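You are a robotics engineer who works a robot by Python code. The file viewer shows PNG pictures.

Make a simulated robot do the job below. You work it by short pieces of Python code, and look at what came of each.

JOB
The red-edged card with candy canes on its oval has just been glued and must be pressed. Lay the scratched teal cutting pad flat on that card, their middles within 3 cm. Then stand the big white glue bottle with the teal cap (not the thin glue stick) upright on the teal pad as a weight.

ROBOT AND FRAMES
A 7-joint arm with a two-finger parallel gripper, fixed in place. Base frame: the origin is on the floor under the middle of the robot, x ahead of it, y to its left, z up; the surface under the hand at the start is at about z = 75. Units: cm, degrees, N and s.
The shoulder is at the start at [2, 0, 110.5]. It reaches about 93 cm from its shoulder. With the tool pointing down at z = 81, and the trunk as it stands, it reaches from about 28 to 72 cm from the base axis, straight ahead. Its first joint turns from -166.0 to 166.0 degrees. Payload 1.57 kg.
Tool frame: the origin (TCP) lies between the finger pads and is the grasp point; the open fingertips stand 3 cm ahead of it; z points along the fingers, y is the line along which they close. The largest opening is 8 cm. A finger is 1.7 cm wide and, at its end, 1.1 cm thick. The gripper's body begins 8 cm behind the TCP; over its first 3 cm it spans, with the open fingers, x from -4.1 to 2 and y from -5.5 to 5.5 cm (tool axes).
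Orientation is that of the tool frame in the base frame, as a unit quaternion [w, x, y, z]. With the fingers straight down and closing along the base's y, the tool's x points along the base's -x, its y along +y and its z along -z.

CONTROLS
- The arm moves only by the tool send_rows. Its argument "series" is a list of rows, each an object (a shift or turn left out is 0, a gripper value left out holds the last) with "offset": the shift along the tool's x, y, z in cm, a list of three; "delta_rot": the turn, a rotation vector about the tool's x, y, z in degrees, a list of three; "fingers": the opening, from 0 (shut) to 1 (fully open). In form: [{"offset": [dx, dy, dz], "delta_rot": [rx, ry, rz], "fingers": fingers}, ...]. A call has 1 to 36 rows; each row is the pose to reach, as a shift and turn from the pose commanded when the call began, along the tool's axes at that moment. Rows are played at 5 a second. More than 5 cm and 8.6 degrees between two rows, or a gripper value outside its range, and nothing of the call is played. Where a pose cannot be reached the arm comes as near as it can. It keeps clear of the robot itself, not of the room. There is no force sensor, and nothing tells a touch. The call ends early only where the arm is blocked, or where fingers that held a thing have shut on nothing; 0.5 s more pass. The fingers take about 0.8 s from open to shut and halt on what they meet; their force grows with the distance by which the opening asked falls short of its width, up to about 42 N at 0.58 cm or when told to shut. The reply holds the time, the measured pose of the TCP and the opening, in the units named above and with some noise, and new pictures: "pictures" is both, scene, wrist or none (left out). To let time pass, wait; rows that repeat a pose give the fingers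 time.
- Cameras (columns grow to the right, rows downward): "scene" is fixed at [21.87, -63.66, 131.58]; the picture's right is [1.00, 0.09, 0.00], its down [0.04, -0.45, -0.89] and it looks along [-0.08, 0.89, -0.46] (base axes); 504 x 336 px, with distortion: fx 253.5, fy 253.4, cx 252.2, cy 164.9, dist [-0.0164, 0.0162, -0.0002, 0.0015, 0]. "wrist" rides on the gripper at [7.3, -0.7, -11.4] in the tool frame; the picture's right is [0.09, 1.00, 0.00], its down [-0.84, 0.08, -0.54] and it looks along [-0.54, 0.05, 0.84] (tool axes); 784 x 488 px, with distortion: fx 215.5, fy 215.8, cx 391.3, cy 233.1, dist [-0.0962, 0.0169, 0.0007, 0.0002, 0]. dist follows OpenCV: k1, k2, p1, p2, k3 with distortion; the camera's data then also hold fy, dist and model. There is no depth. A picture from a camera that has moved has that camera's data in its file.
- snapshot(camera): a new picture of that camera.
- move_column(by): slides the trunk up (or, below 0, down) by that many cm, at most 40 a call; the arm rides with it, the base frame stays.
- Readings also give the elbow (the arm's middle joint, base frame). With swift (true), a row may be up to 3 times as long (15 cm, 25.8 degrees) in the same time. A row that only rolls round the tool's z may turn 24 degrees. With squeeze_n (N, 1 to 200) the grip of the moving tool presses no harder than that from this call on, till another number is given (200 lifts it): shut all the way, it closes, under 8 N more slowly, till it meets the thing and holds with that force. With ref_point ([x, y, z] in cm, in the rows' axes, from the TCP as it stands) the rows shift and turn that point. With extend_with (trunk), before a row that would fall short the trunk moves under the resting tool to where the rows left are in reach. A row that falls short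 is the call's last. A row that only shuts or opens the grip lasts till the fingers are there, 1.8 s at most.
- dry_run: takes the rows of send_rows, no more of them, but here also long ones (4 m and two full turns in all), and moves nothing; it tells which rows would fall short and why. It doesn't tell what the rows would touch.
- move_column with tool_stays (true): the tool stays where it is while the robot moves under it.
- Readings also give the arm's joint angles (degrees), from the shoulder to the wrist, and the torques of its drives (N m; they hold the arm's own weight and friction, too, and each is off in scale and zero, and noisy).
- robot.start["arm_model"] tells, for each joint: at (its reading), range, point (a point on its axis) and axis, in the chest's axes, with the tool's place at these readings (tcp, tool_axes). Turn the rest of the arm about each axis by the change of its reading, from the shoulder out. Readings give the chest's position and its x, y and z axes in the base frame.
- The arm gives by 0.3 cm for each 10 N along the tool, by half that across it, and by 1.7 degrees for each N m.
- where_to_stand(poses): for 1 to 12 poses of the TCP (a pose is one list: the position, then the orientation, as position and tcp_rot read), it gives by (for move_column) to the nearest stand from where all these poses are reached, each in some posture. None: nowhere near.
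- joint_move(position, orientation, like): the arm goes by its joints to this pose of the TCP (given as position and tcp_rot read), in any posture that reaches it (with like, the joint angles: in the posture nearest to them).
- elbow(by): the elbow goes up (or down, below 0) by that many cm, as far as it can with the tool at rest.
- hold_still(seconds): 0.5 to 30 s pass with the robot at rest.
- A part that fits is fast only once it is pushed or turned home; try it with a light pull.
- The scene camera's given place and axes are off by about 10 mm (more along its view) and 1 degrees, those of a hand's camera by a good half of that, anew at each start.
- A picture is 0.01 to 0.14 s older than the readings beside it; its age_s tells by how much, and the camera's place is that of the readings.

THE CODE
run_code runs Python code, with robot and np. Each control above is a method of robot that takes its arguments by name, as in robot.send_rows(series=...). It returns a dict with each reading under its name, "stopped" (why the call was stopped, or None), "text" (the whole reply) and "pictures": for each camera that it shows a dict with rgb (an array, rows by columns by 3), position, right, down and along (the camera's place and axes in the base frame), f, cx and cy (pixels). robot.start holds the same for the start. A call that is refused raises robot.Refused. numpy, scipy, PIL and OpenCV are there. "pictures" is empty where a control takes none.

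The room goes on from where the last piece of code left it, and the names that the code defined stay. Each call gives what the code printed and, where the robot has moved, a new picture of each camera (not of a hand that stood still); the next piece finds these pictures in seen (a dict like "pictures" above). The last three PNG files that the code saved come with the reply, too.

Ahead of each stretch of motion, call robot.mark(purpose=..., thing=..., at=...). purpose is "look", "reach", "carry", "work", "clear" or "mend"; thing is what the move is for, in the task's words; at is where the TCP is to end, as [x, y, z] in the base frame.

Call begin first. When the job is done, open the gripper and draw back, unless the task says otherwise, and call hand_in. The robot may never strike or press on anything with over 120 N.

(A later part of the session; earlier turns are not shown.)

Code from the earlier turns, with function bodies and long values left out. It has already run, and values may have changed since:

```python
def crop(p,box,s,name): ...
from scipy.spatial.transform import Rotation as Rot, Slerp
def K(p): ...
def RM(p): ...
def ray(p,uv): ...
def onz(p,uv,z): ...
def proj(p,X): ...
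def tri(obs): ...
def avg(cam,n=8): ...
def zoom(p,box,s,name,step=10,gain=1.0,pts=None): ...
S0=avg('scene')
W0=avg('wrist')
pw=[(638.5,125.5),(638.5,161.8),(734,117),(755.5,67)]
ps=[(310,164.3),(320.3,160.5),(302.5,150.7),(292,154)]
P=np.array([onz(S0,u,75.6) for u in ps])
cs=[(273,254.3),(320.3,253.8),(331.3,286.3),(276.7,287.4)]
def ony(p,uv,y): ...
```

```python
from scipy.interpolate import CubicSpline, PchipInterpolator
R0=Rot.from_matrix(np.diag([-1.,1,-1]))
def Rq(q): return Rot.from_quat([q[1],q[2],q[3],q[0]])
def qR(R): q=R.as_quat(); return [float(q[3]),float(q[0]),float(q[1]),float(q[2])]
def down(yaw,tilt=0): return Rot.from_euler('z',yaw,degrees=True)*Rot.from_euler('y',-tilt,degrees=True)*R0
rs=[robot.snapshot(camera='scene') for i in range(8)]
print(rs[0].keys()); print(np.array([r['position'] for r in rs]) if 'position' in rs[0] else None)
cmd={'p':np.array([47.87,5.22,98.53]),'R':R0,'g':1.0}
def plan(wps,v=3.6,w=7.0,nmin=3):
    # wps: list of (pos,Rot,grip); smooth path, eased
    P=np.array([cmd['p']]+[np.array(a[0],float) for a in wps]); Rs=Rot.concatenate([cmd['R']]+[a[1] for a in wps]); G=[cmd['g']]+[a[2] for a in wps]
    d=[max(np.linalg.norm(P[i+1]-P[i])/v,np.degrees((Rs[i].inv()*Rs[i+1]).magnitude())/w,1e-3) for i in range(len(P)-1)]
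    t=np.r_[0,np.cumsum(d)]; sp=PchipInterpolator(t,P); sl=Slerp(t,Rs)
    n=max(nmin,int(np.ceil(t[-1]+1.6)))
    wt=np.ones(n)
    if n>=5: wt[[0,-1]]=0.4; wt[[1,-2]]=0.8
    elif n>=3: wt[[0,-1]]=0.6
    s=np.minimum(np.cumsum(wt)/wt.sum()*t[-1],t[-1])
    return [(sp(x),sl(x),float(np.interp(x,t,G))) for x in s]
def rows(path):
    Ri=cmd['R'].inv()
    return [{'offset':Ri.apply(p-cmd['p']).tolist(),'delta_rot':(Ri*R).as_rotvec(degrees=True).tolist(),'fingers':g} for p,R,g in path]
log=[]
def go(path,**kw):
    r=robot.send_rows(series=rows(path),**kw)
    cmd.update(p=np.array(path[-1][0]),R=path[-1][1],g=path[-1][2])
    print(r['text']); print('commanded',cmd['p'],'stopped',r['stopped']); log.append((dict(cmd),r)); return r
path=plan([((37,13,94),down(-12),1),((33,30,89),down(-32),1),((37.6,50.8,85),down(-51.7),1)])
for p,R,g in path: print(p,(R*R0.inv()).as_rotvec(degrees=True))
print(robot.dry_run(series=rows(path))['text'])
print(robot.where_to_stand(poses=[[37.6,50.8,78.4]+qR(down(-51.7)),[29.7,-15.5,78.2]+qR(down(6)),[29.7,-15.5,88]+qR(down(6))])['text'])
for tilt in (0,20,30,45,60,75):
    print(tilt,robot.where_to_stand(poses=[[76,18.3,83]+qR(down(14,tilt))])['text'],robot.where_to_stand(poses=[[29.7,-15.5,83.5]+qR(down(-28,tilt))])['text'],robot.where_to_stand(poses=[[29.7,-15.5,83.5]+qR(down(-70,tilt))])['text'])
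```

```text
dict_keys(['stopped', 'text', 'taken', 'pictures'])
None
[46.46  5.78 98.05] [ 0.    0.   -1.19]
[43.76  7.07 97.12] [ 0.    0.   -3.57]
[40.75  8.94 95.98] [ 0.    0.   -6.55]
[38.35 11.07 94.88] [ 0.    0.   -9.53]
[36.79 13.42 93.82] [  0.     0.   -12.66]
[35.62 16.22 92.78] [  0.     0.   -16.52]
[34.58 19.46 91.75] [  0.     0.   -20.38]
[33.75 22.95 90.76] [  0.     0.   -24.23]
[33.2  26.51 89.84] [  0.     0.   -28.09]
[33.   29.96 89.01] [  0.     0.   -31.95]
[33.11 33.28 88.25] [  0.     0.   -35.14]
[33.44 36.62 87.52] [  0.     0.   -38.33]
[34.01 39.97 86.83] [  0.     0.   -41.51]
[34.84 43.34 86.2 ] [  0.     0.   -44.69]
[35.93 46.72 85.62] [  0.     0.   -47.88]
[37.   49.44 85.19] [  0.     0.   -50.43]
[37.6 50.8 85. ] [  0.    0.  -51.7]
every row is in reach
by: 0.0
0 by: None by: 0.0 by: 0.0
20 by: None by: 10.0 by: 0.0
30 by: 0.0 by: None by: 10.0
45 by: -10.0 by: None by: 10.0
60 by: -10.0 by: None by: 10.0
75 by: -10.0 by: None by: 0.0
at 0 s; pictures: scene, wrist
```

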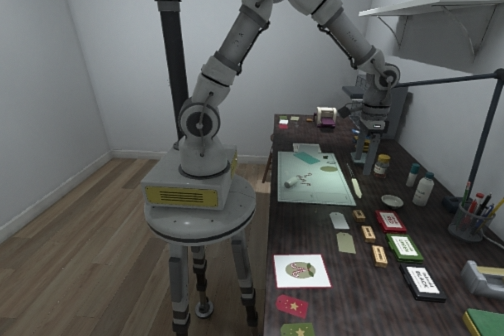

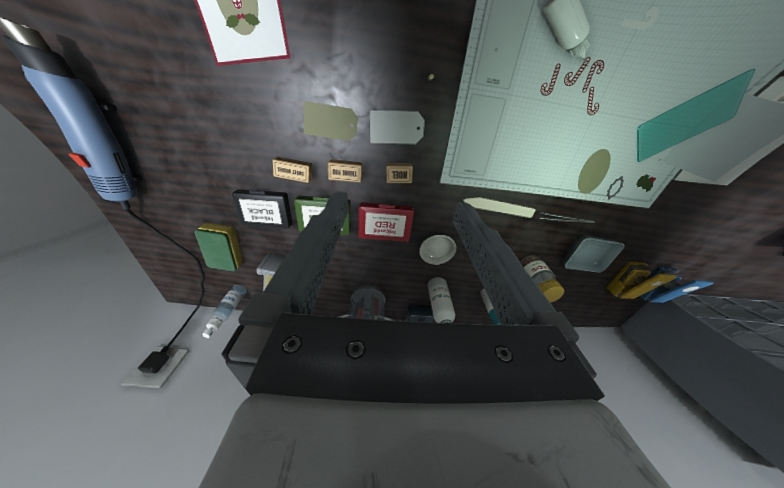

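```python
robot.mark(purpose='reach',thing='teal cutting pad',at=[37.6,50.8,78.5])
path=plan([((36.5,13,93.5),down(-12),1),((33,30,89),down(-32),1),((37.6,50.8,84.5),down(-51.7),1)])
r=go(path)
W1=avg('wrist');S1=avg('scene')
print({a:b for a,b in W1.items() if a!='rgb'})
zoom(W1,(0,0,784,488),2,'w.png',step=50)
zoom(S1,(252,0,504,260),4.5,'s.png',step=20,gain=1.3)
```

```text
clock: 3.9
position: [37.52, 50.86, 84.57]
tcp_rot: [-0.002, 0.436, 0.9, -0.004]
gripper_width: 7.98
joint angles: [-63.7, 62.3, -16.3, 66.0, 17.8, 54.5, 97.1]
joint torques: [-0.23, -17.82, -1.82, -4.73, 0.04, 0.07, 0.01]
elbow: [17.56, 29.61, 124.3]
joints allow a turn about the tool's z of: [90.0, -310.0]
trunk travel left (down, up): [-28.5, 19.5]
chest position: [-0.03, 0.04, 110.55]
chest axes: [[1.0, 0.0, -0.0001], [0.0, 1.0, 0.0001], [0.0001, -0.0001, 1.0]]
commanded [37.6 50.8 84.5] stopped None
{'position': array([32.47, 56.38, 95.97]), 'right': array([ 0.73,  0.69, -0.01]), 'down': array([ 0.58, -0.61,  0.54]), 'along': array([ 0.37, -0.4 , -0.84]), 'f': 215.5, 'cx': 391.3, 'cy': 233.1, 'fy': 215.8, 'dist': array([-0.1 ,  0.02,  0.  ,  0.  ,  0.  ]), 'model': 'radial', 'age_s': 0.096}
at 4 s; pictures: scene, wrist, w.png, s.png
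```

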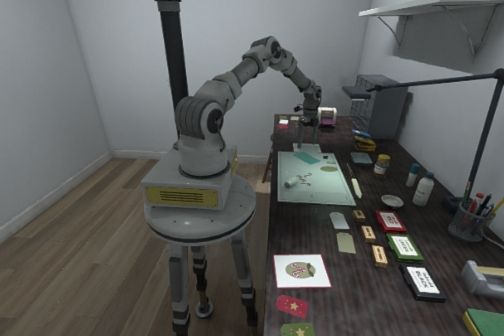

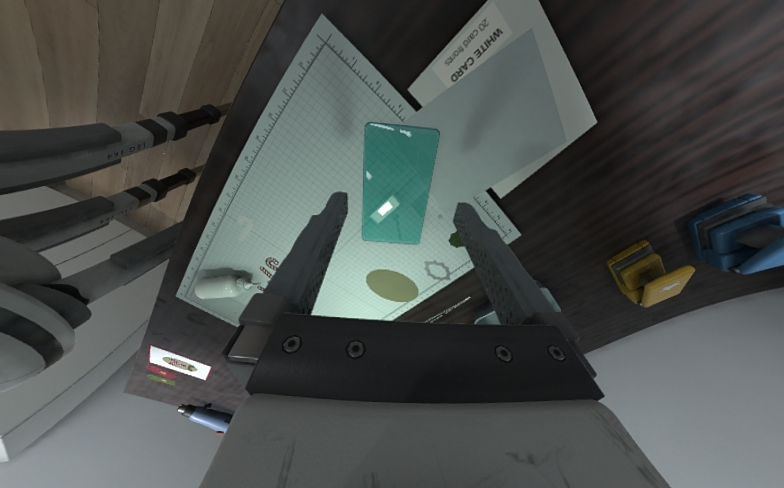

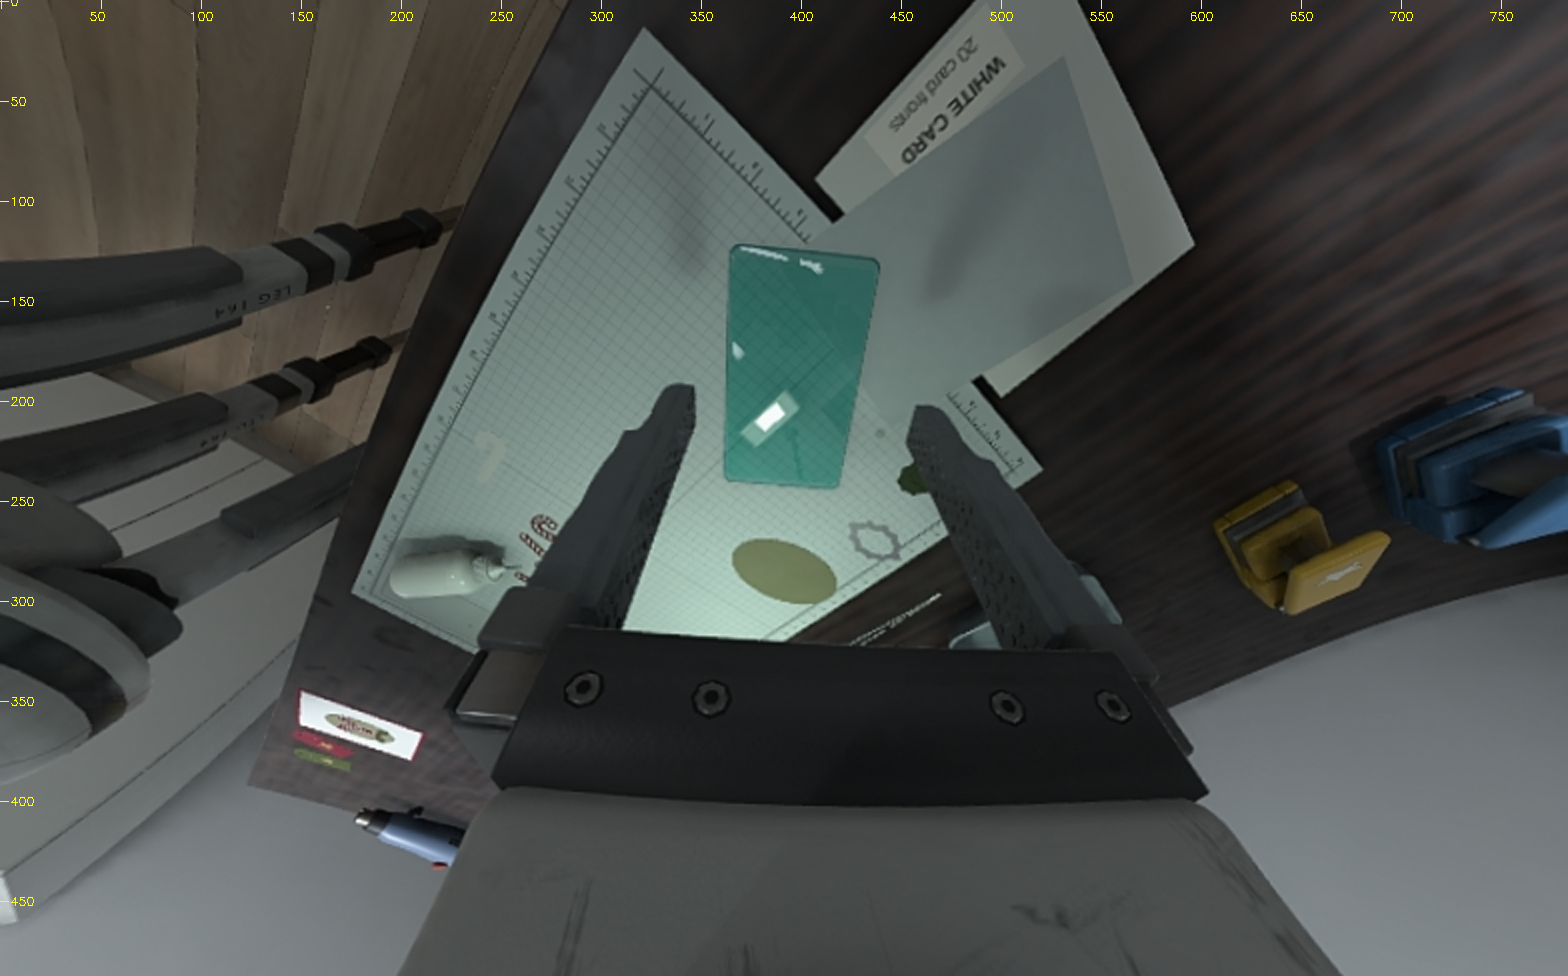

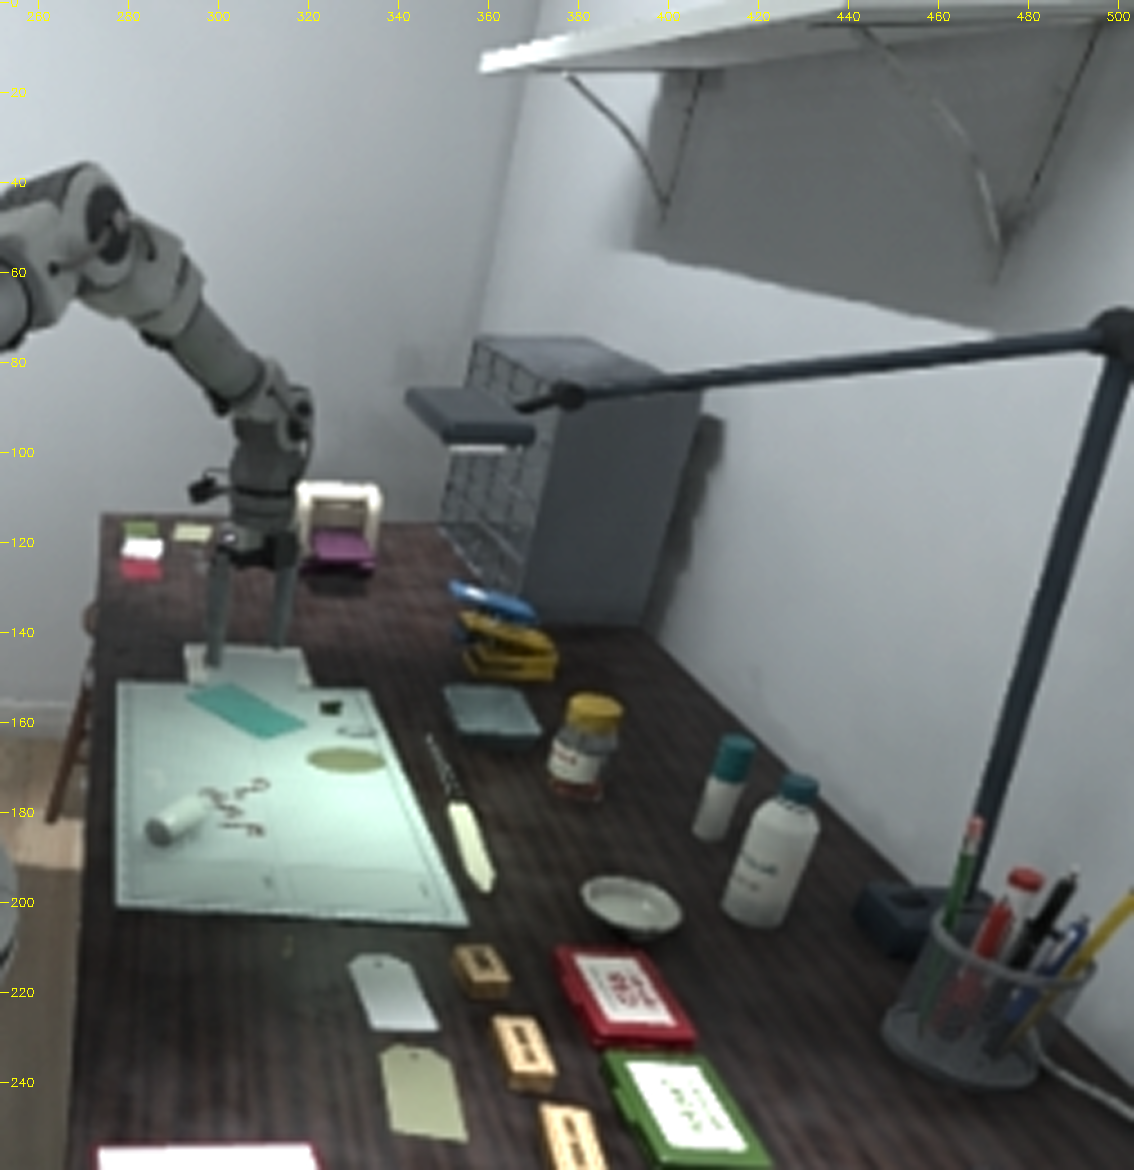

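```python
zoom(W1,(320,105,480,255),9,'w.png',gain=1.2)
zoom(W1,(400,20,610,260),6,'w2.png',gain=1.3)
zoom(W1,(135,240,300,395),8,'w3.png',gain=1.1)
```

```text
at 4 s; pictures: w.png, w2.png, w3.png
```

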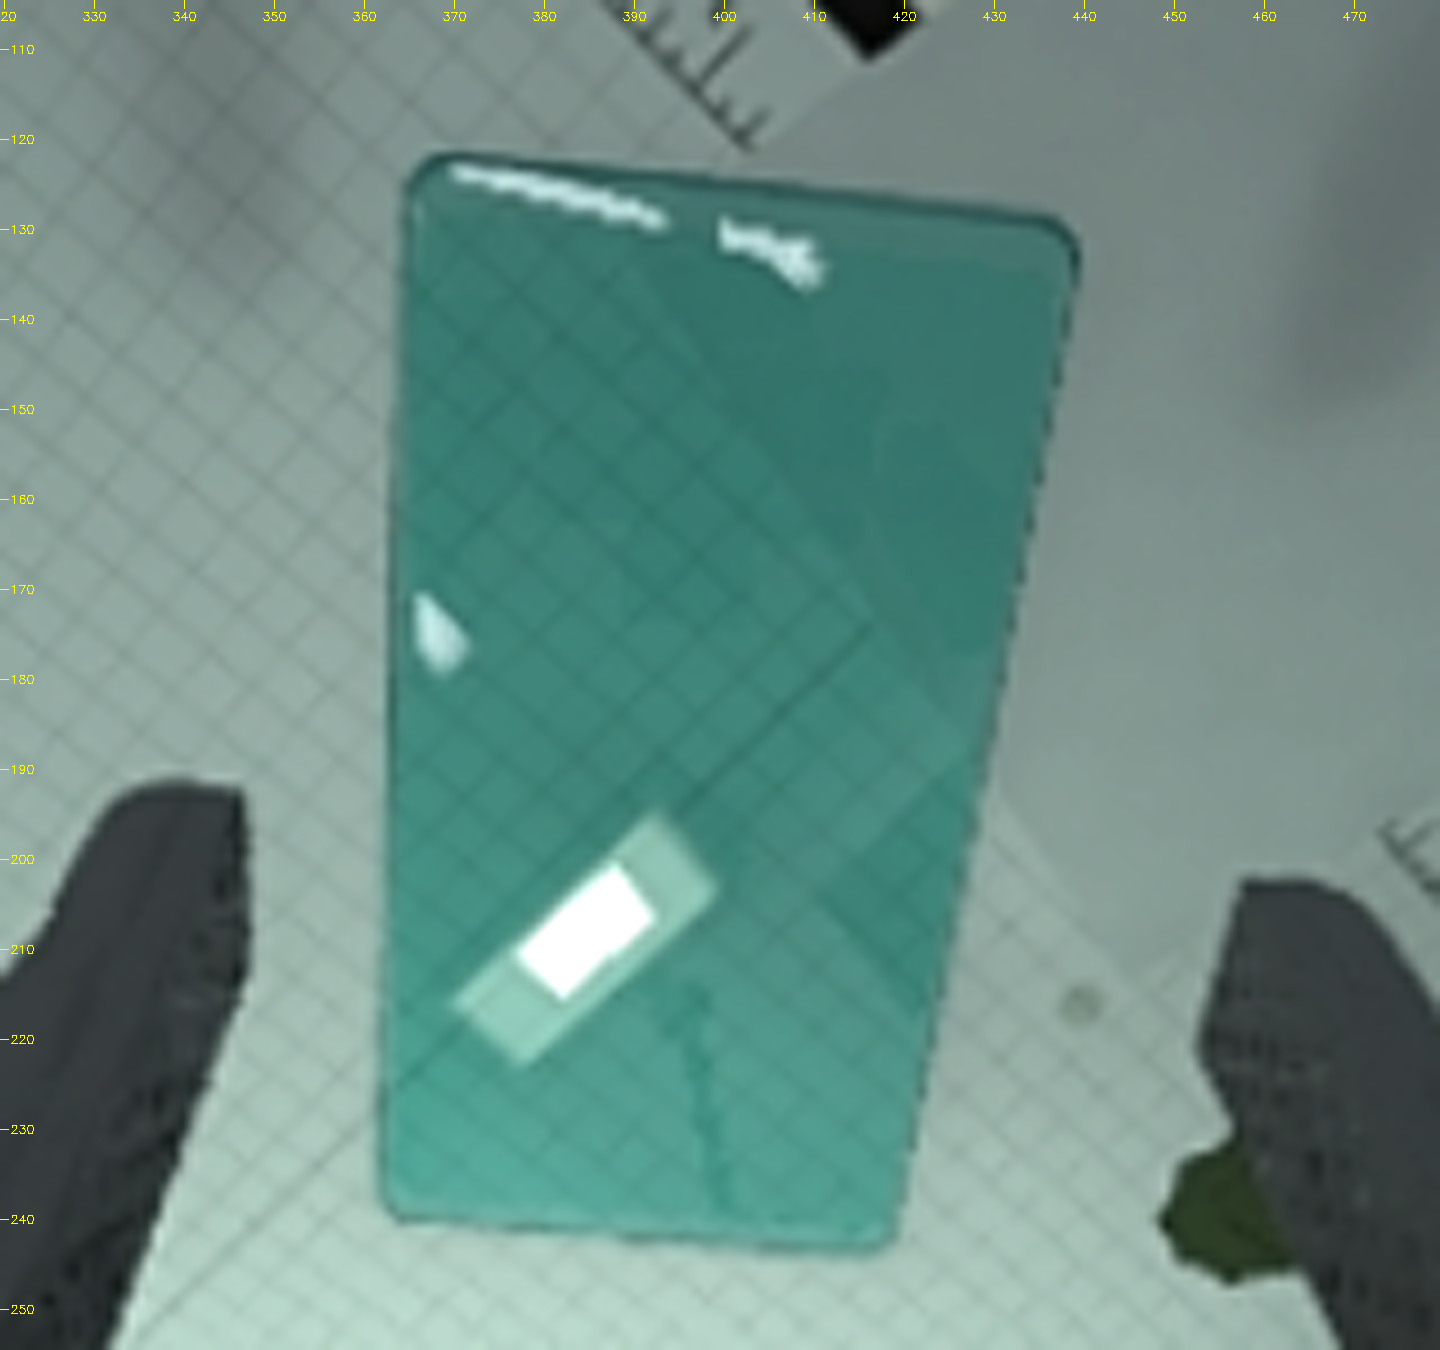

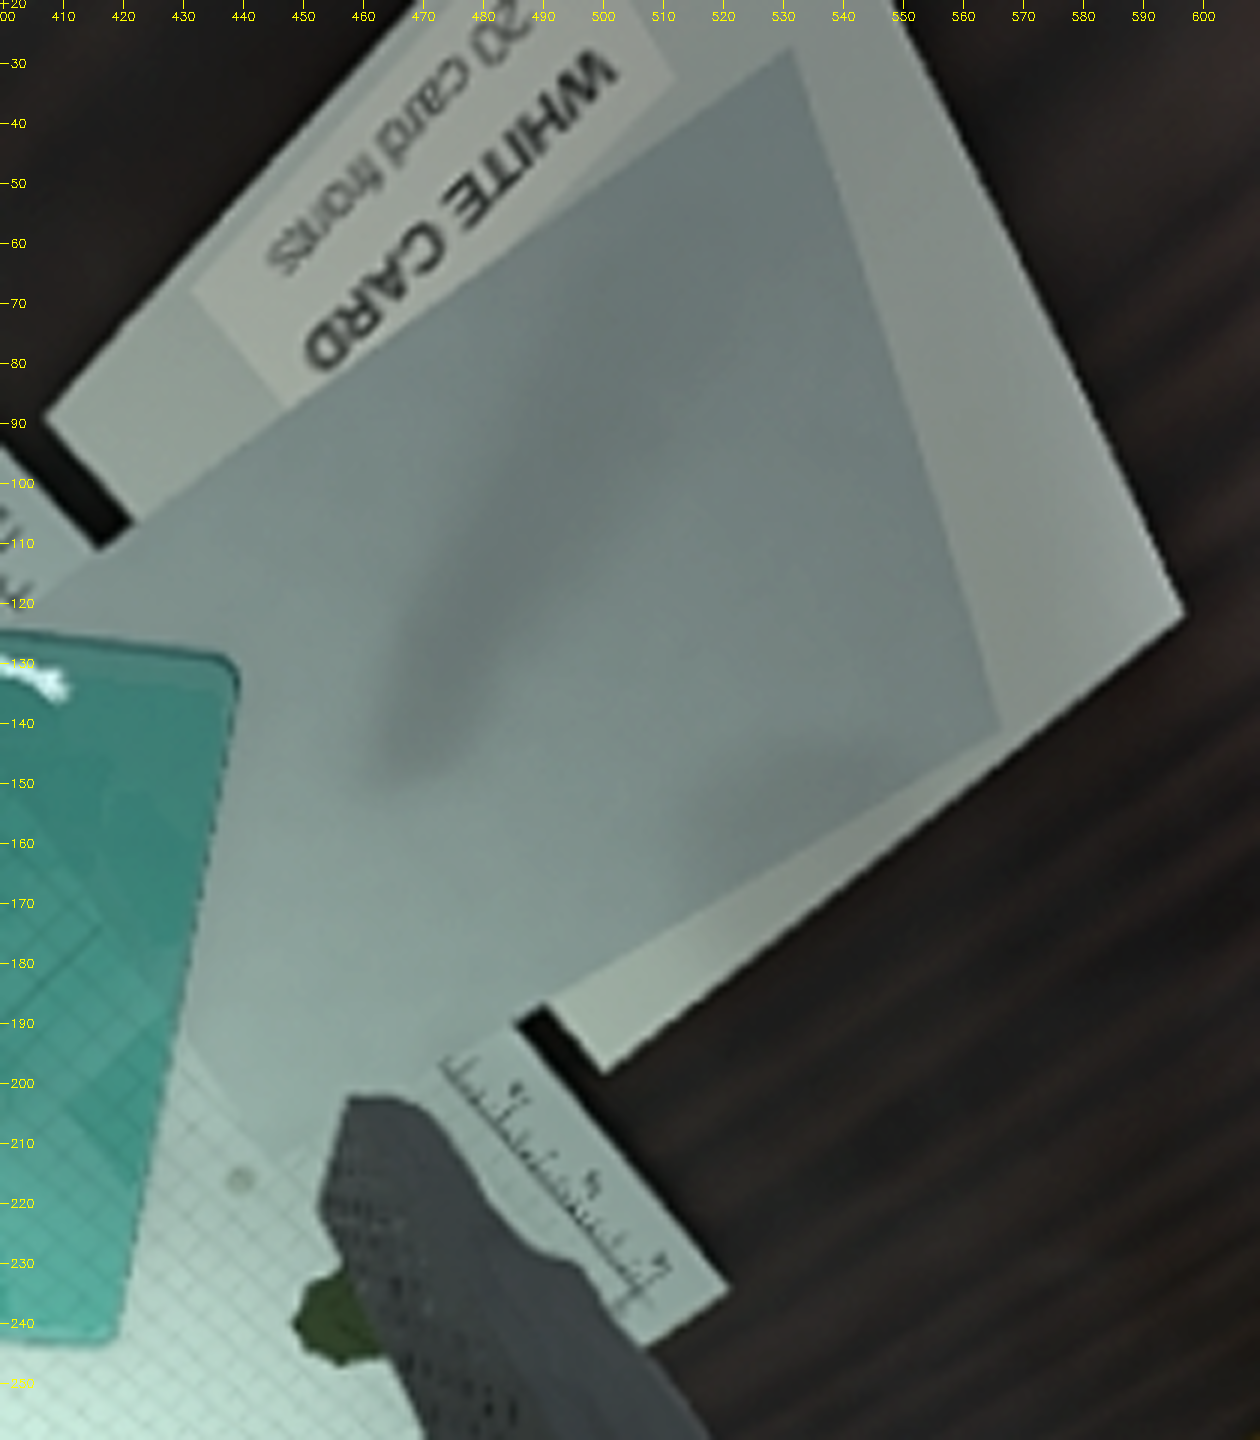

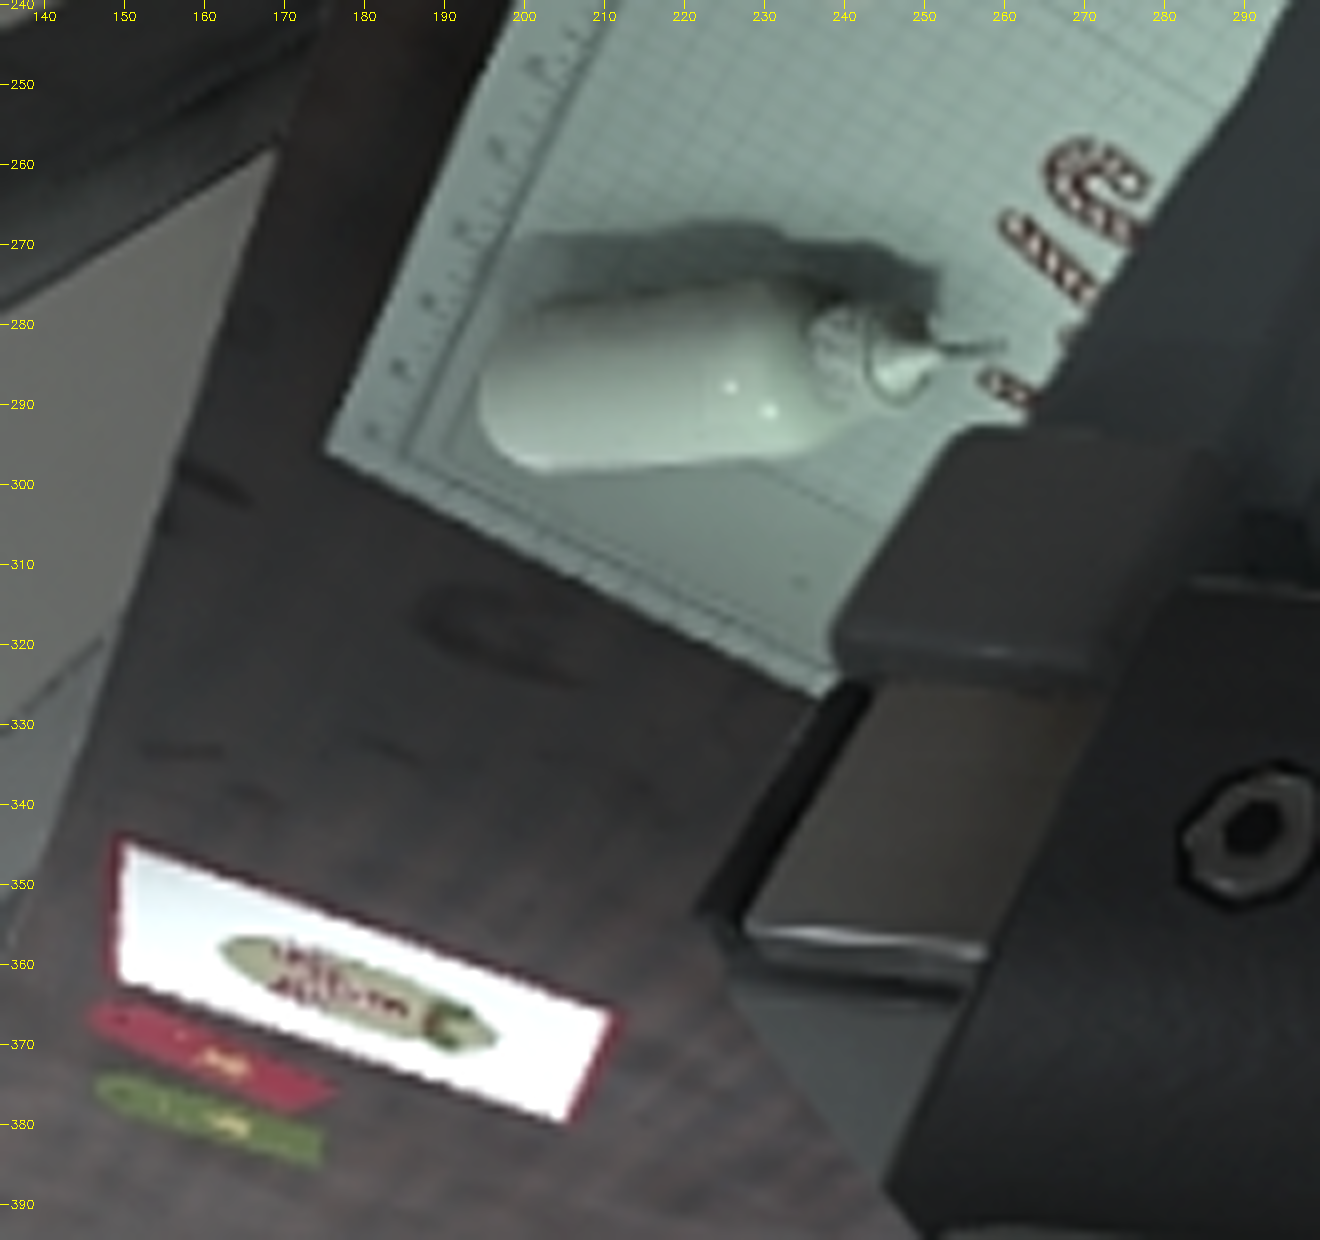

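```python
from scipy.optimize import least_squares
np.set_printoptions(precision=3,suppress=True)
def avg(cam,n=8):
    ps=[robot.snapshot(camera=cam)['pictures'][cam] for i in range(n)]
    p=dict(ps[0]); p['rgb']=np.mean([q['rgb'] for q in ps],0).round().astype(np.uint8)
    for k in ('position','right','down','along'): p[k]=np.mean([q[k] for q in ps],0)
    p['sd']=np.std([np.r_[q['position'],q['along']] for q in ps],0)
    return p
W1=avg('wrist',12);print(W1['sd'],W1['position'],W0['position'])
# nominal mount
Rm=Rot.from_matrix(Rq(robot.start['tcp_rot']).as_matrix().T@RM(robot.start['pictures']['wrist']))
tm=Rq(robot.start['tcp_rot']).inv().apply(robot.start['pictures']['wrist']['position']-np.array(robot.start['position']))
print(tm,Rm.as_matrix().T)
def toolpose(p):
    Rt=Rot.from_matrix(RM(p))*Rm.inv(); return p['position']-Rt.apply(tm),Rt
print(toolpose(W1)[0],(toolpose(W1)[1]*cmd['R'].inv()).as_rotvec(degrees=True))
def setcam(p,pos,R):
    q=dict(p);M=R.as_matrix();q.update(position=pos,right=M[:,0],down=M[:,1],along=M[:,2]);return q
WT=setcam(W0,tm,Rm)
tips=[(346.6,192.2),(347.3,212.5),(457.6,202.3),(452.6,221.5)]
print('tips',np.array([onz(WT,u,3) for u in tips]))
views={'W0':W0,'W1':W1,'S':S1}
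feat={ # name:(plane,{view:uv})
'matNE':('m',{'W0':(649,207.8),'W1':(521.3,234.3),'S':(333.3,152.8)}),
'matSE':('m',{'W0':(440.3,182.3),'S':(355.7,205.3)}),
'matSW':('m',{'W1':(175,296),'S':(277.3,200.6)}),
'matNW':('m',{'W1':(321.3,13.3),'S':(277.4,150.8)}),
'dot':('m',{'W0':(659.3,159.5),'W1':(439.7,216.3)}),
'gap1':('m',{'W0':(752.5,95),'W1':(416,111.3)}),
'gap2':('m',{'W0':(679.8,168.3),'W1':(485,190.3)}),
'sheet':(None,{'W0':(714,181),'W1':(566.5,140.8)}),
'pack':(None,{'W0':(727,185.4),'W1':(597.2,122),'S':(318.3,143.5)}),
'oval':('m',{'W0':(593.8,170.5),'W1':(392,284.6),'S':(328.4,168.3)}),
'mark':('m',{'W0':(495.6,49.1),'W1':(234.4,312.2)}),
'c1':('t',{'W0':(286.6,54.3),'W1':(211,366.4),'S':cs[1]}),
'c2':('t',{'W0':(217.5,62),'W1':(205.2,380),'S':cs[2]}),
'c0':('t',{'W1':(150,344.7),'S':cs[0]}),
'c3':('t',{'W1':(149.2,361.8),'S':cs[3]}),
}
def solve(views,feat,verbose=True):
    wv=[k for k in views if k!='S']; names=list(feat)
    def unpack(x):
        dw=x[:6];ds=x[6:12];zm,zt,hw=x[12:15];i=15;C={}
        tw=tm+dw[:3];Rw=Rm*Rot.from_rotvec(dw[3:],degrees=True)
        for k in wv:
            e=x[i:i+6];i+=6;t,R=toolpose(views[k]);R=Rot.from_rotvec(e[3:],degrees=True)*R
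            C[k]=setcam(views[k],t+e[:3]+R.apply(tw),R*Rw)
        C['S']=setcam(views['S'],views['S']['position']+ds[:3],Rot.from_matrix(RM(views['S']))*Rot.from_rotvec(ds[3:],degrees=True))
        C['T']=setcam(W0,tw,Rw)
        return C,dict(zip(names,x[i:].reshape(-1,3))),zm,zt,hw
    def res(x):
        C,X,zm,zt,hw=unpack(x)
        r=[x[:3]/.4,x[3:6]/.5,x[6:9]/1.,x[9:12]/1.,[(zt-75.1)/.5,(hw-.85)/.1,(zm-zt-.2)/.3]]
        for j in range(len(wv)): r+=[x[15+6*j:18+6*j]/.06,x[18+6*j:21+6*j]/.1]
        for n in names:
            pl,ob=feat[n]
            if pl: r.append([(X[n][2]-(zm if pl=='m' else zt))/.03])
            for k,uv in ob.items(): r.append((proj(C[k],X[n])[0]-uv)/.5)
        r.append(((proj(C['T'],[[hw,-4,3],[-hw,-4,3],[hw,4,3],[-hw,4,3]])-tips)/.8).ravel())
        return np.concatenate(r)
    X0=[onz(views[list(feat[n][1])[0]],list(feat[n][1].values())[0],75.3) for n in names]
    x0=np.r_[np.zeros(12),75.3,75.1,.85,np.zeros(6*len(wv)),np.ravel(X0)]
    s=least_squares(res,x0,loss='soft_l1',f_scale=2);sd=np.sqrt(np.diag(np.linalg.inv(s.jac.T@s.jac)))
    C,X,zm,zt,hw=unpack(s.x)
    print('cost',s.cost,'\nx',s.x[:15],'\nsd',sd[:15],s.x[15:15+6*len(wv)])
    if verbose:
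        for n in names: print(n,X[n],{k:(proj(C[k],X[n])[0]-uv).round(1).tolist() for k,uv in feat[n][1].items()})
    print(proj(C['T'],[[hw,-4,3],[-hw,-4,3],[hw,4,3],[-hw,4,3]])-tips)
    return C,X,zm,zt
C,X,zm,zt=solve(views,feat)
p1=[(361.6,240.2),(418.5,244.3),(440.3,129.8),(364.4,122)]
P=np.array([onz(C['W1'],u,zm+.3) for u in p1]);print(P,P.mean(0),[round(np.linalg.norm(P[i]-P[(i+1)%4]),2) for i in range(4)])
for a,b in((0,3),(1,2)): d=P[b]-P[a];print(np.degrees(np.arctan2(d[1],d[0]))-180)
print(np.array([onz(C['W0'],u,zm+.3) for u in pw]))
```

```text
[0. 0. 0. 0. 0. 0.] [32.47 56.38 95.97] [ 40.52   4.55 109.99]
[  7.35   -0.607 -11.461] [[ 0.09   0.996  0.002]
 [-0.837  0.077 -0.542]
 [-0.54   0.047  0.841]]
[37.444 50.908 84.521] [-0.332  0.215 -0.153]
tips [[ 1.24  -3.297  3.   ]
 [-0.397 -3.272  3.   ]
 [ 1.204  4.837  3.   ]
 [-0.432  4.856  3.   ]]
cost 9.73789097966429 
x [-0.517 -0.742  0.164  0.111 -0.012 -0.224 -0.064  0.553 -1.046 -1.219
  0.166 -0.28  75.198 74.829  0.812] 
sd [0.072 0.054 0.106 0.191 0.14  0.134 0.523 0.388 0.597 0.256 0.248 0.388
 0.13  0.171 0.031] [-0.005 -0.002  0.013 -0.002  0.02  -0.02   0.005  0.    -0.006 -0.003
 -0.011  0.035]
matNE [52.274 56.22  75.205] {'W0': [-0.3, -0.2], 'W1': [0.1, -0.1], 'S': [-0.1, 0.2]}
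matSE [52.33  13.016 75.196] {'W0': [-0.1, -0.1], 'S': [0.3, -0.3]}
matSW [24.251 12.663 75.203] {'W1': [0.1, -0.1], 'S': [-0.1, 0.3]}
matNW [24.249 56.08  75.196] {'W1': [-0.0, -0.0], 'S': [0.3, -0.1]}
dot [43.484 50.956 75.199] {'W0': [-0.0, -0.0], 'W1': [0.0, -0.0]}
gap1 [34.197 56.153 75.197] {'W0': [0.0, -0.0], 'W1': [0.0, 0.0]}
gap2 [44.48  56.166 75.201] {'W0': [-0.0, 0.3], 'W1': [-0.1, -0.2]}
sheet [45.955 64.702 75.167] {'W0': [0.1, 0.3], 'W1': [-0.1, -0.1]}
pack [46.435 67.644 75.209] {'W0': [-0.0, -0.2], 'W1': [0.1, 0.1], 'S': [0.1, 0.1]}
oval [47.005 39.722 75.182] {'W0': [0.4, 0.3], 'W1': [-0.2, 0.4], 'S': [-0.3, -0.1]}
mark [33.347 16.707 75.2  ] {'W0': [-0.0, -0.5], 'W1': [0.7, 0.1]}
c1 [ 36.465 -10.746  74.829] {'W0': [0.1, 0.0], 'W1': [-0.1, 0.2], 'S': [-0.1, 0.3]}
c2 [ 37.676 -20.795  74.83 ] {'W0': [-0.1, 0.2], 'W1': [0.0, -0.2], 'S': [-0.2, -0.1]}
c0 [ 23.255 -12.105  74.827] {'W1': [-0.0, 0.1], 'S': [0.0, -0.0]}
c3 [ 24.404 -22.42   74.828] {'W1': [-0.2, -0.1], 'S': [0.2, 0.0]}
[[ 0.349  0.011]
 [-0.083  0.049]
 [-0.099 -0.056]
 [-0.403  0.041]]
[[39.272 42.803 75.498]
 [44.397 46.947 75.498]
 [36.756 56.615 75.498]
 [31.563 52.506 75.498]] [37.997 49.718 75.498] [np.float64(6.59), np.float64(12.32), np.float64(6.62), np.float64(12.39)]
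-51.534540062066924
-51.67838272584075
[[39.126 42.804 75.498]
 [44.336 46.921 75.498]
 [36.69  56.47  75.498]
 [31.632 52.381 75.498]]
at 4 s; pictures: none, as the robot has not moved
```

```python
robot.mark(purpose='reach',thing='teal cutting pad',at=[38.05,49.68,78.3])
r=go(plan([((38.05,49.7,81),down(-51.6),1),((38.08,49.68,79.0),down(-51.6),1)],v=1.8))
W2=avg('wrist')
print(toolpose(W2)[0],(toolpose(W2)[1]*cmd['R'].inv()).as_rotvec(degrees=True))
def cal(p):
    t,R=toolpose(p); return setcam(p,t+R.apply(C['T']['position']),R*Rot.from_matrix(RM(C['T'])))
c=cal(W2)
pts=proj(c,np.r_[P,[X[n] for n in X]])
print(dict(zip(['p0','p1','p2','p3']+list(X),pts.round(1).tolist())))
zoom(W2,(310,105,490,285),8,'w.png',gain=1.2,pts=pts)
zoom(W2,(430,20,680,300),5,'w2.png',gain=1.3,pts=pts)
```

```text
clock: 5.3
position: [38.12, 49.71, 78.9]
tcp_rot: [-0.002, 0.437, 0.899, -0.003]
gripper_width: 7.98
joint angles: [-62.0, 67.1, -15.1, 66.7, 18.6, 48.8, 95.3]
joint torques: [-0.15, -17.52, -2.04, -4.82, 0.05, 0.06, -0.01]
elbow: [18.72, 30.18, 121.4]
joints allow a turn about the tool's z of: [90.0, -310.0]
trunk travel left (down, up): [-28.5, 19.5]
chest position: [-0.03, 0.05, 110.55]
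chest axes: [[1.0, 0.0, 0.0], [0.0, 1.0, 0.0], [0.0, 0.0, 1.0]]
commanded [38.08 49.68 79.  ] stopped None
[38.054 49.43  78.9  ] [-0.274  0.167 -0.143]
{'p0': [358.8, 262.3], 'p1': [431.7, 267.3], 'p2': [469.0, 116.3], 'p3': [361.6, 104.1], 'matNE': [560.6, 253.9], 'matSE': [312.9, 390.8], 'matSW': [139.5, 320.3], 'matNW': [292.3, -75.2], 'dot': [460.7, 232.8], 'gap1': [435.4, 89.2], 'gap2': [521.7, 199.6], 'sheet': [635.0, 134.4], 'pack': [687.7, 105.3], 'oval': [396.5, 313.0], 'mark': [211.8, 338.7], 'c1': [192.1, 390.6], 'c2': [187.5, 402.9], 'c0': [118.2, 369.9], 'c3': [119.9, 386.6]}
at 5 s; pictures: scene, wrist, w.png, w2.png
```

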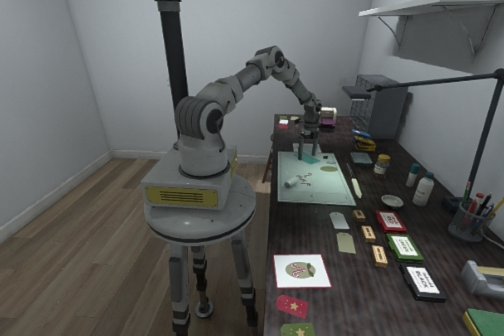

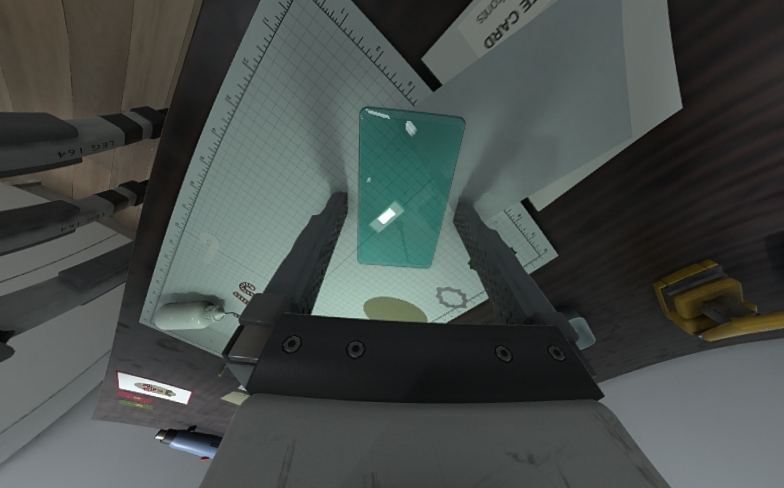

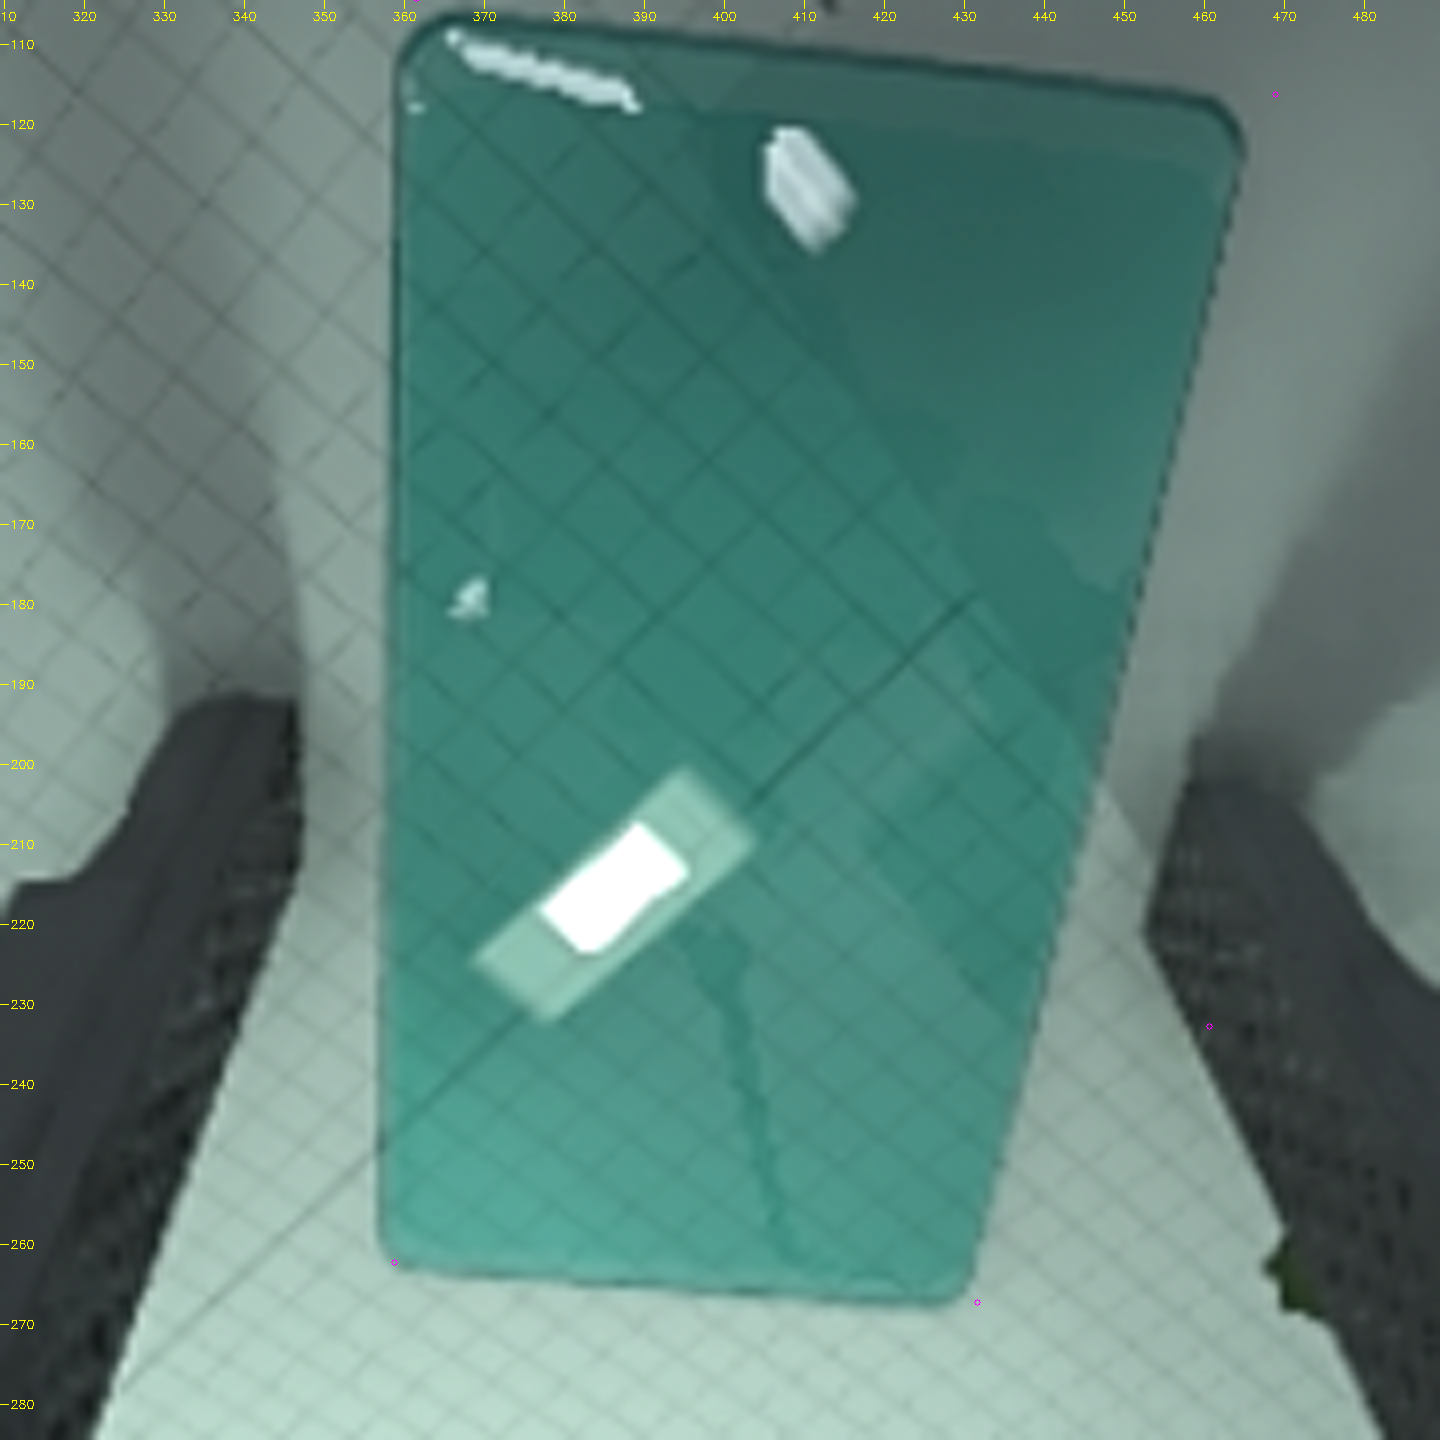

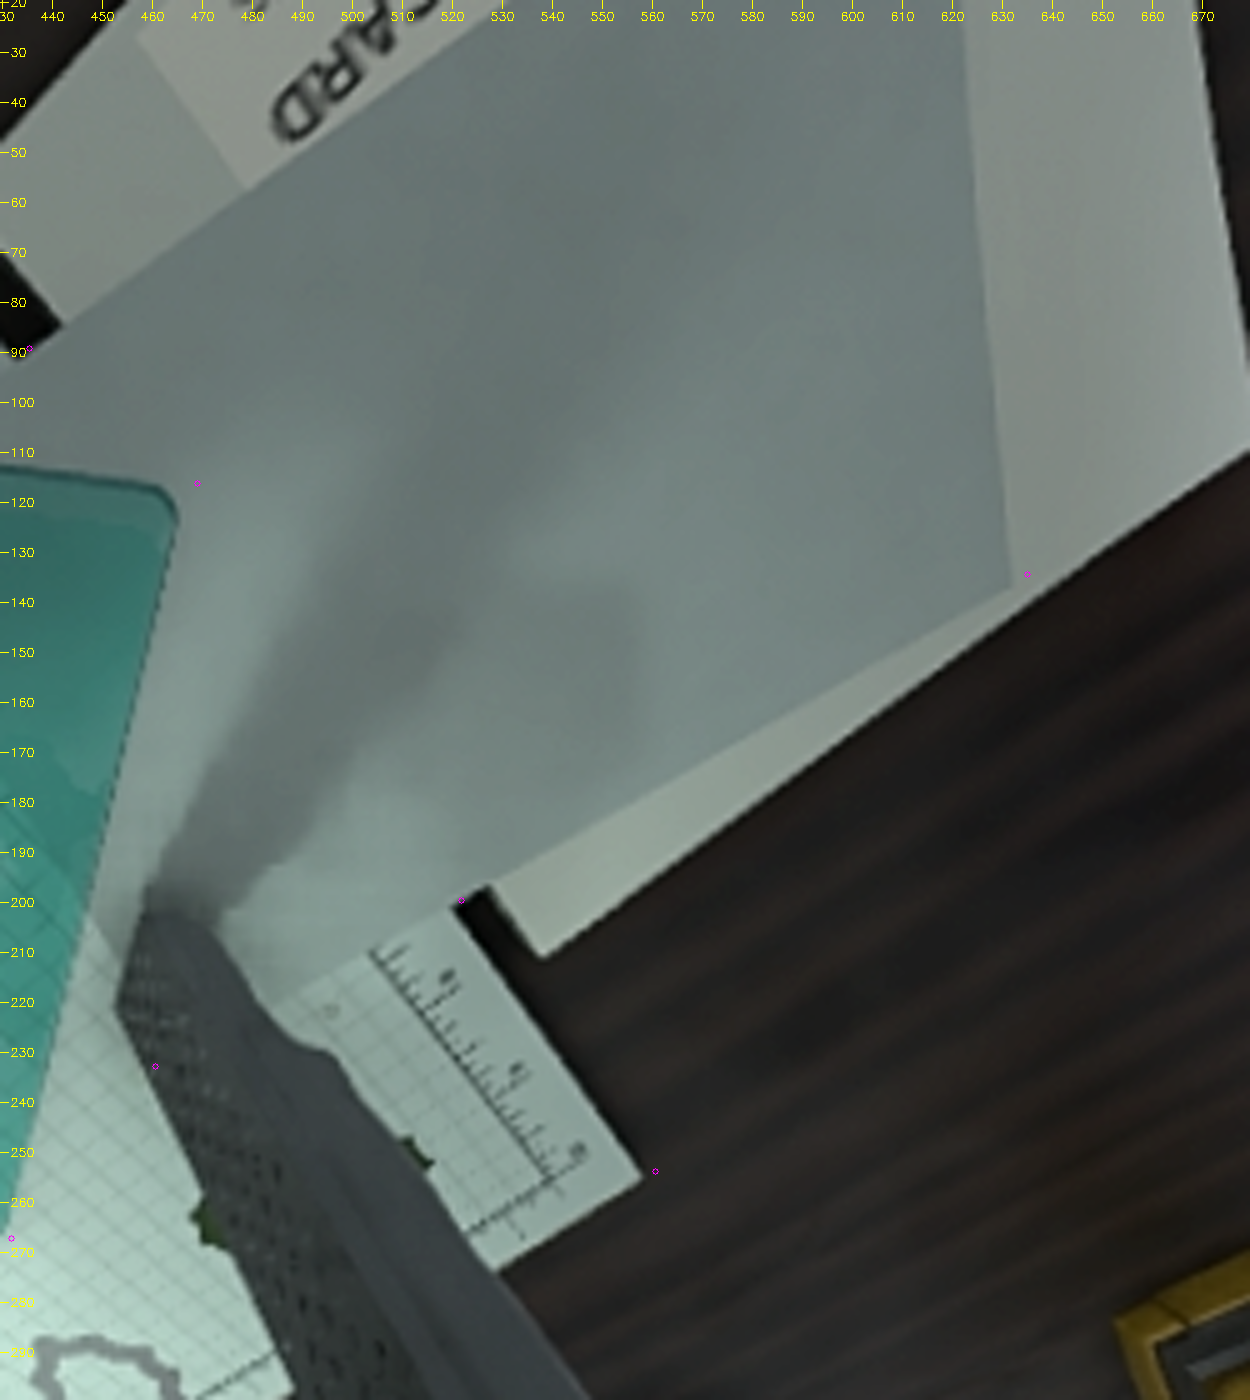

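```python
tm_old=tm.copy()
def fixpose(p,rd,cp):
    # blend camera-derived place, reading and command
    Rt=Rot.from_matrix(RM(p))*Rm.inv(); t=p['position']-Rt.apply([7.32,-0.67,-11.42])
    print(t,rd,cp)
    t=(t+np.array(rd)+np.array(cp))/3
    return setcam(p,t+Rt.apply(tm),Rt*Rm)
views={'W0':fixpose(W0,robot.start['position'],[47.85,5.28,98.53]),'W1':fixpose(W1,log[0][1]['position'],log[0][0]['p']),'W2':fixpose(W2,log[1][1]['position'],log[1][0]['p']),'S':S1}
print(toolpose(seen['wrist'])[0])
feat['matNE'][1]['W2']=(558.3,255.2);feat['gap1'][1]['W2']=(433,92);feat['gap2'][1]['W2']=(519.6,200.8);feat['sheet'][1]['W2']=(631.8,136.6)
zoom(W2,(100,280,260,420),8,'w.png',gain=1.2)
zoom(W2,(630,70,710,150),12,'w2.png',gain=1.2)
C,X,zm,zt=solve(views,feat)
p2=[(356.8,263),(429.8,268.3),(466.6,117.8),(359,106)]
P=np.array([onz(C['W2'],u,zm+.3) for u in p2]);print(P,P.mean(0),[round(np.linalg.norm(P[i]-P[(i+1)%4]),2) for i in range(4)])
print('thickness px per 0.3',proj(C['W0'],[[42,45,75.25],[42,45,75.55]]))
print(W0['rgb'][145,633:643])
```

```text
[47.84   5.243 98.571] [47.87, 5.18, 98.53] [47.85, 5.28, 98.53]
[37.475 50.971 84.562] [37.52, 50.86, 84.57] [37.6 50.8 84.5]
[38.085 49.492 78.941] [38.12, 49.71, 78.9] [38.08 49.68 79.  ]
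[38.054 49.43  78.9  ]
cost 10.023707732752193 
x [-0.519 -0.729  0.164  0.121 -0.069 -0.166 -0.138  0.696 -1.061 -1.216
  0.231 -0.235 75.245 74.872  0.811] 
sd [0.07  0.054 0.105 0.179 0.138 0.13  0.518 0.376 0.597 0.256 0.247 0.387
 0.121 0.163 0.031] [-0.    -0.003  0.012 -0.002  0.014 -0.022 -0.011  0.015 -0.011  0.003
 -0.004  0.029  0.011 -0.014  0.006 -0.001 -0.004  0.001]
matNE [52.315 56.166 75.254] {'W0': [-0.4, -0.2], 'W1': [0.0, -0.0], 'S': [-0.1, 0.2], 'W2': [0.1, -0.1]}
matSE [52.316 13.045 75.243] {'W0': [-0.1, -0.1], 'S': [0.3, -0.4]}
matSW [24.273 12.723 75.251] {'W1': [0.1, -0.1], 'S': [-0.1, 0.3]}
matNW [24.337 56.082 75.243] {'W1': [-0.0, -0.0], 'S': [0.3, -0.1]}
dot [43.533 50.938 75.247] {'W0': [-0.1, -0.0], 'W1': [0.0, -0.0]}
gap1 [34.269 56.142 75.245] {'W0': [-0.0, 0.0], 'W1': [0.0, -0.0], 'W2': [-0.0, 0.0]}
gap2 [44.529 56.155 75.246] {'W0': [0.0, 0.3], 'W1': [-0.1, -0.4], 'W2': [-0.1, 0.2]}
sheet [46.02  64.655 75.217] {'W0': [0.1, 0.3], 'W1': [-0.1, -0.1], 'W2': [-0.0, -0.0]}
pack [46.504 67.592 75.258] {'W0': [-0.0, -0.2], 'W1': [0.1, 0.0], 'S': [0.1, 0.1]}
oval [47.032 39.719 75.23 ] {'W0': [0.4, 0.3], 'W1': [-0.2, 0.4], 'S': [-0.3, -0.1]}
mark [33.361 16.759 75.248] {'W0': [-0.0, -0.5], 'W1': [0.7, 0.1]}
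c1 [ 36.435 -10.673  74.872] {'W0': [0.1, 0.0], 'W1': [-0.1, 0.2], 'S': [-0.1, 0.2]}
c2 [ 37.631 -20.717  74.873] {'W0': [-0.1, 0.2], 'W1': [0.0, -0.2], 'S': [-0.3, -0.1]}
c0 [ 23.24  -12.017  74.87 ] {'W1': [-0.0, 0.0], 'S': [0.0, -0.0]}
c3 [ 24.373 -22.321  74.871] {'W1': [-0.2, -0.1], 'S': [0.2, 0.0]}
[[ 0.333  0.07 ]
 [-0.069  0.104]
 [-0.081 -0.124]
 [-0.358 -0.016]]
[[39.239 42.794 75.545]
 [44.417 46.92  75.545]
 [36.784 56.641 75.545]
 [31.572 52.512 75.545]] [38.003 49.717 75.545] [np.float64(6.62), np.float64(12.36), np.float64(6.65), np.float64(12.38)]
thickness px per 0.3 [[636.626 145.62 ]
 [638.37  145.977]]
[[146 170 161]
 [146 171 162]
 [142 170 160]
 [118 156 147]
 [ 54 104  95]
 [ 46 104  95]
 [ 73 133 122]
 [ 74 134 122]
 [ 71 132 120]
 [ 61 124 112]]
at 5 s; pictures: w.png, w2.png
```

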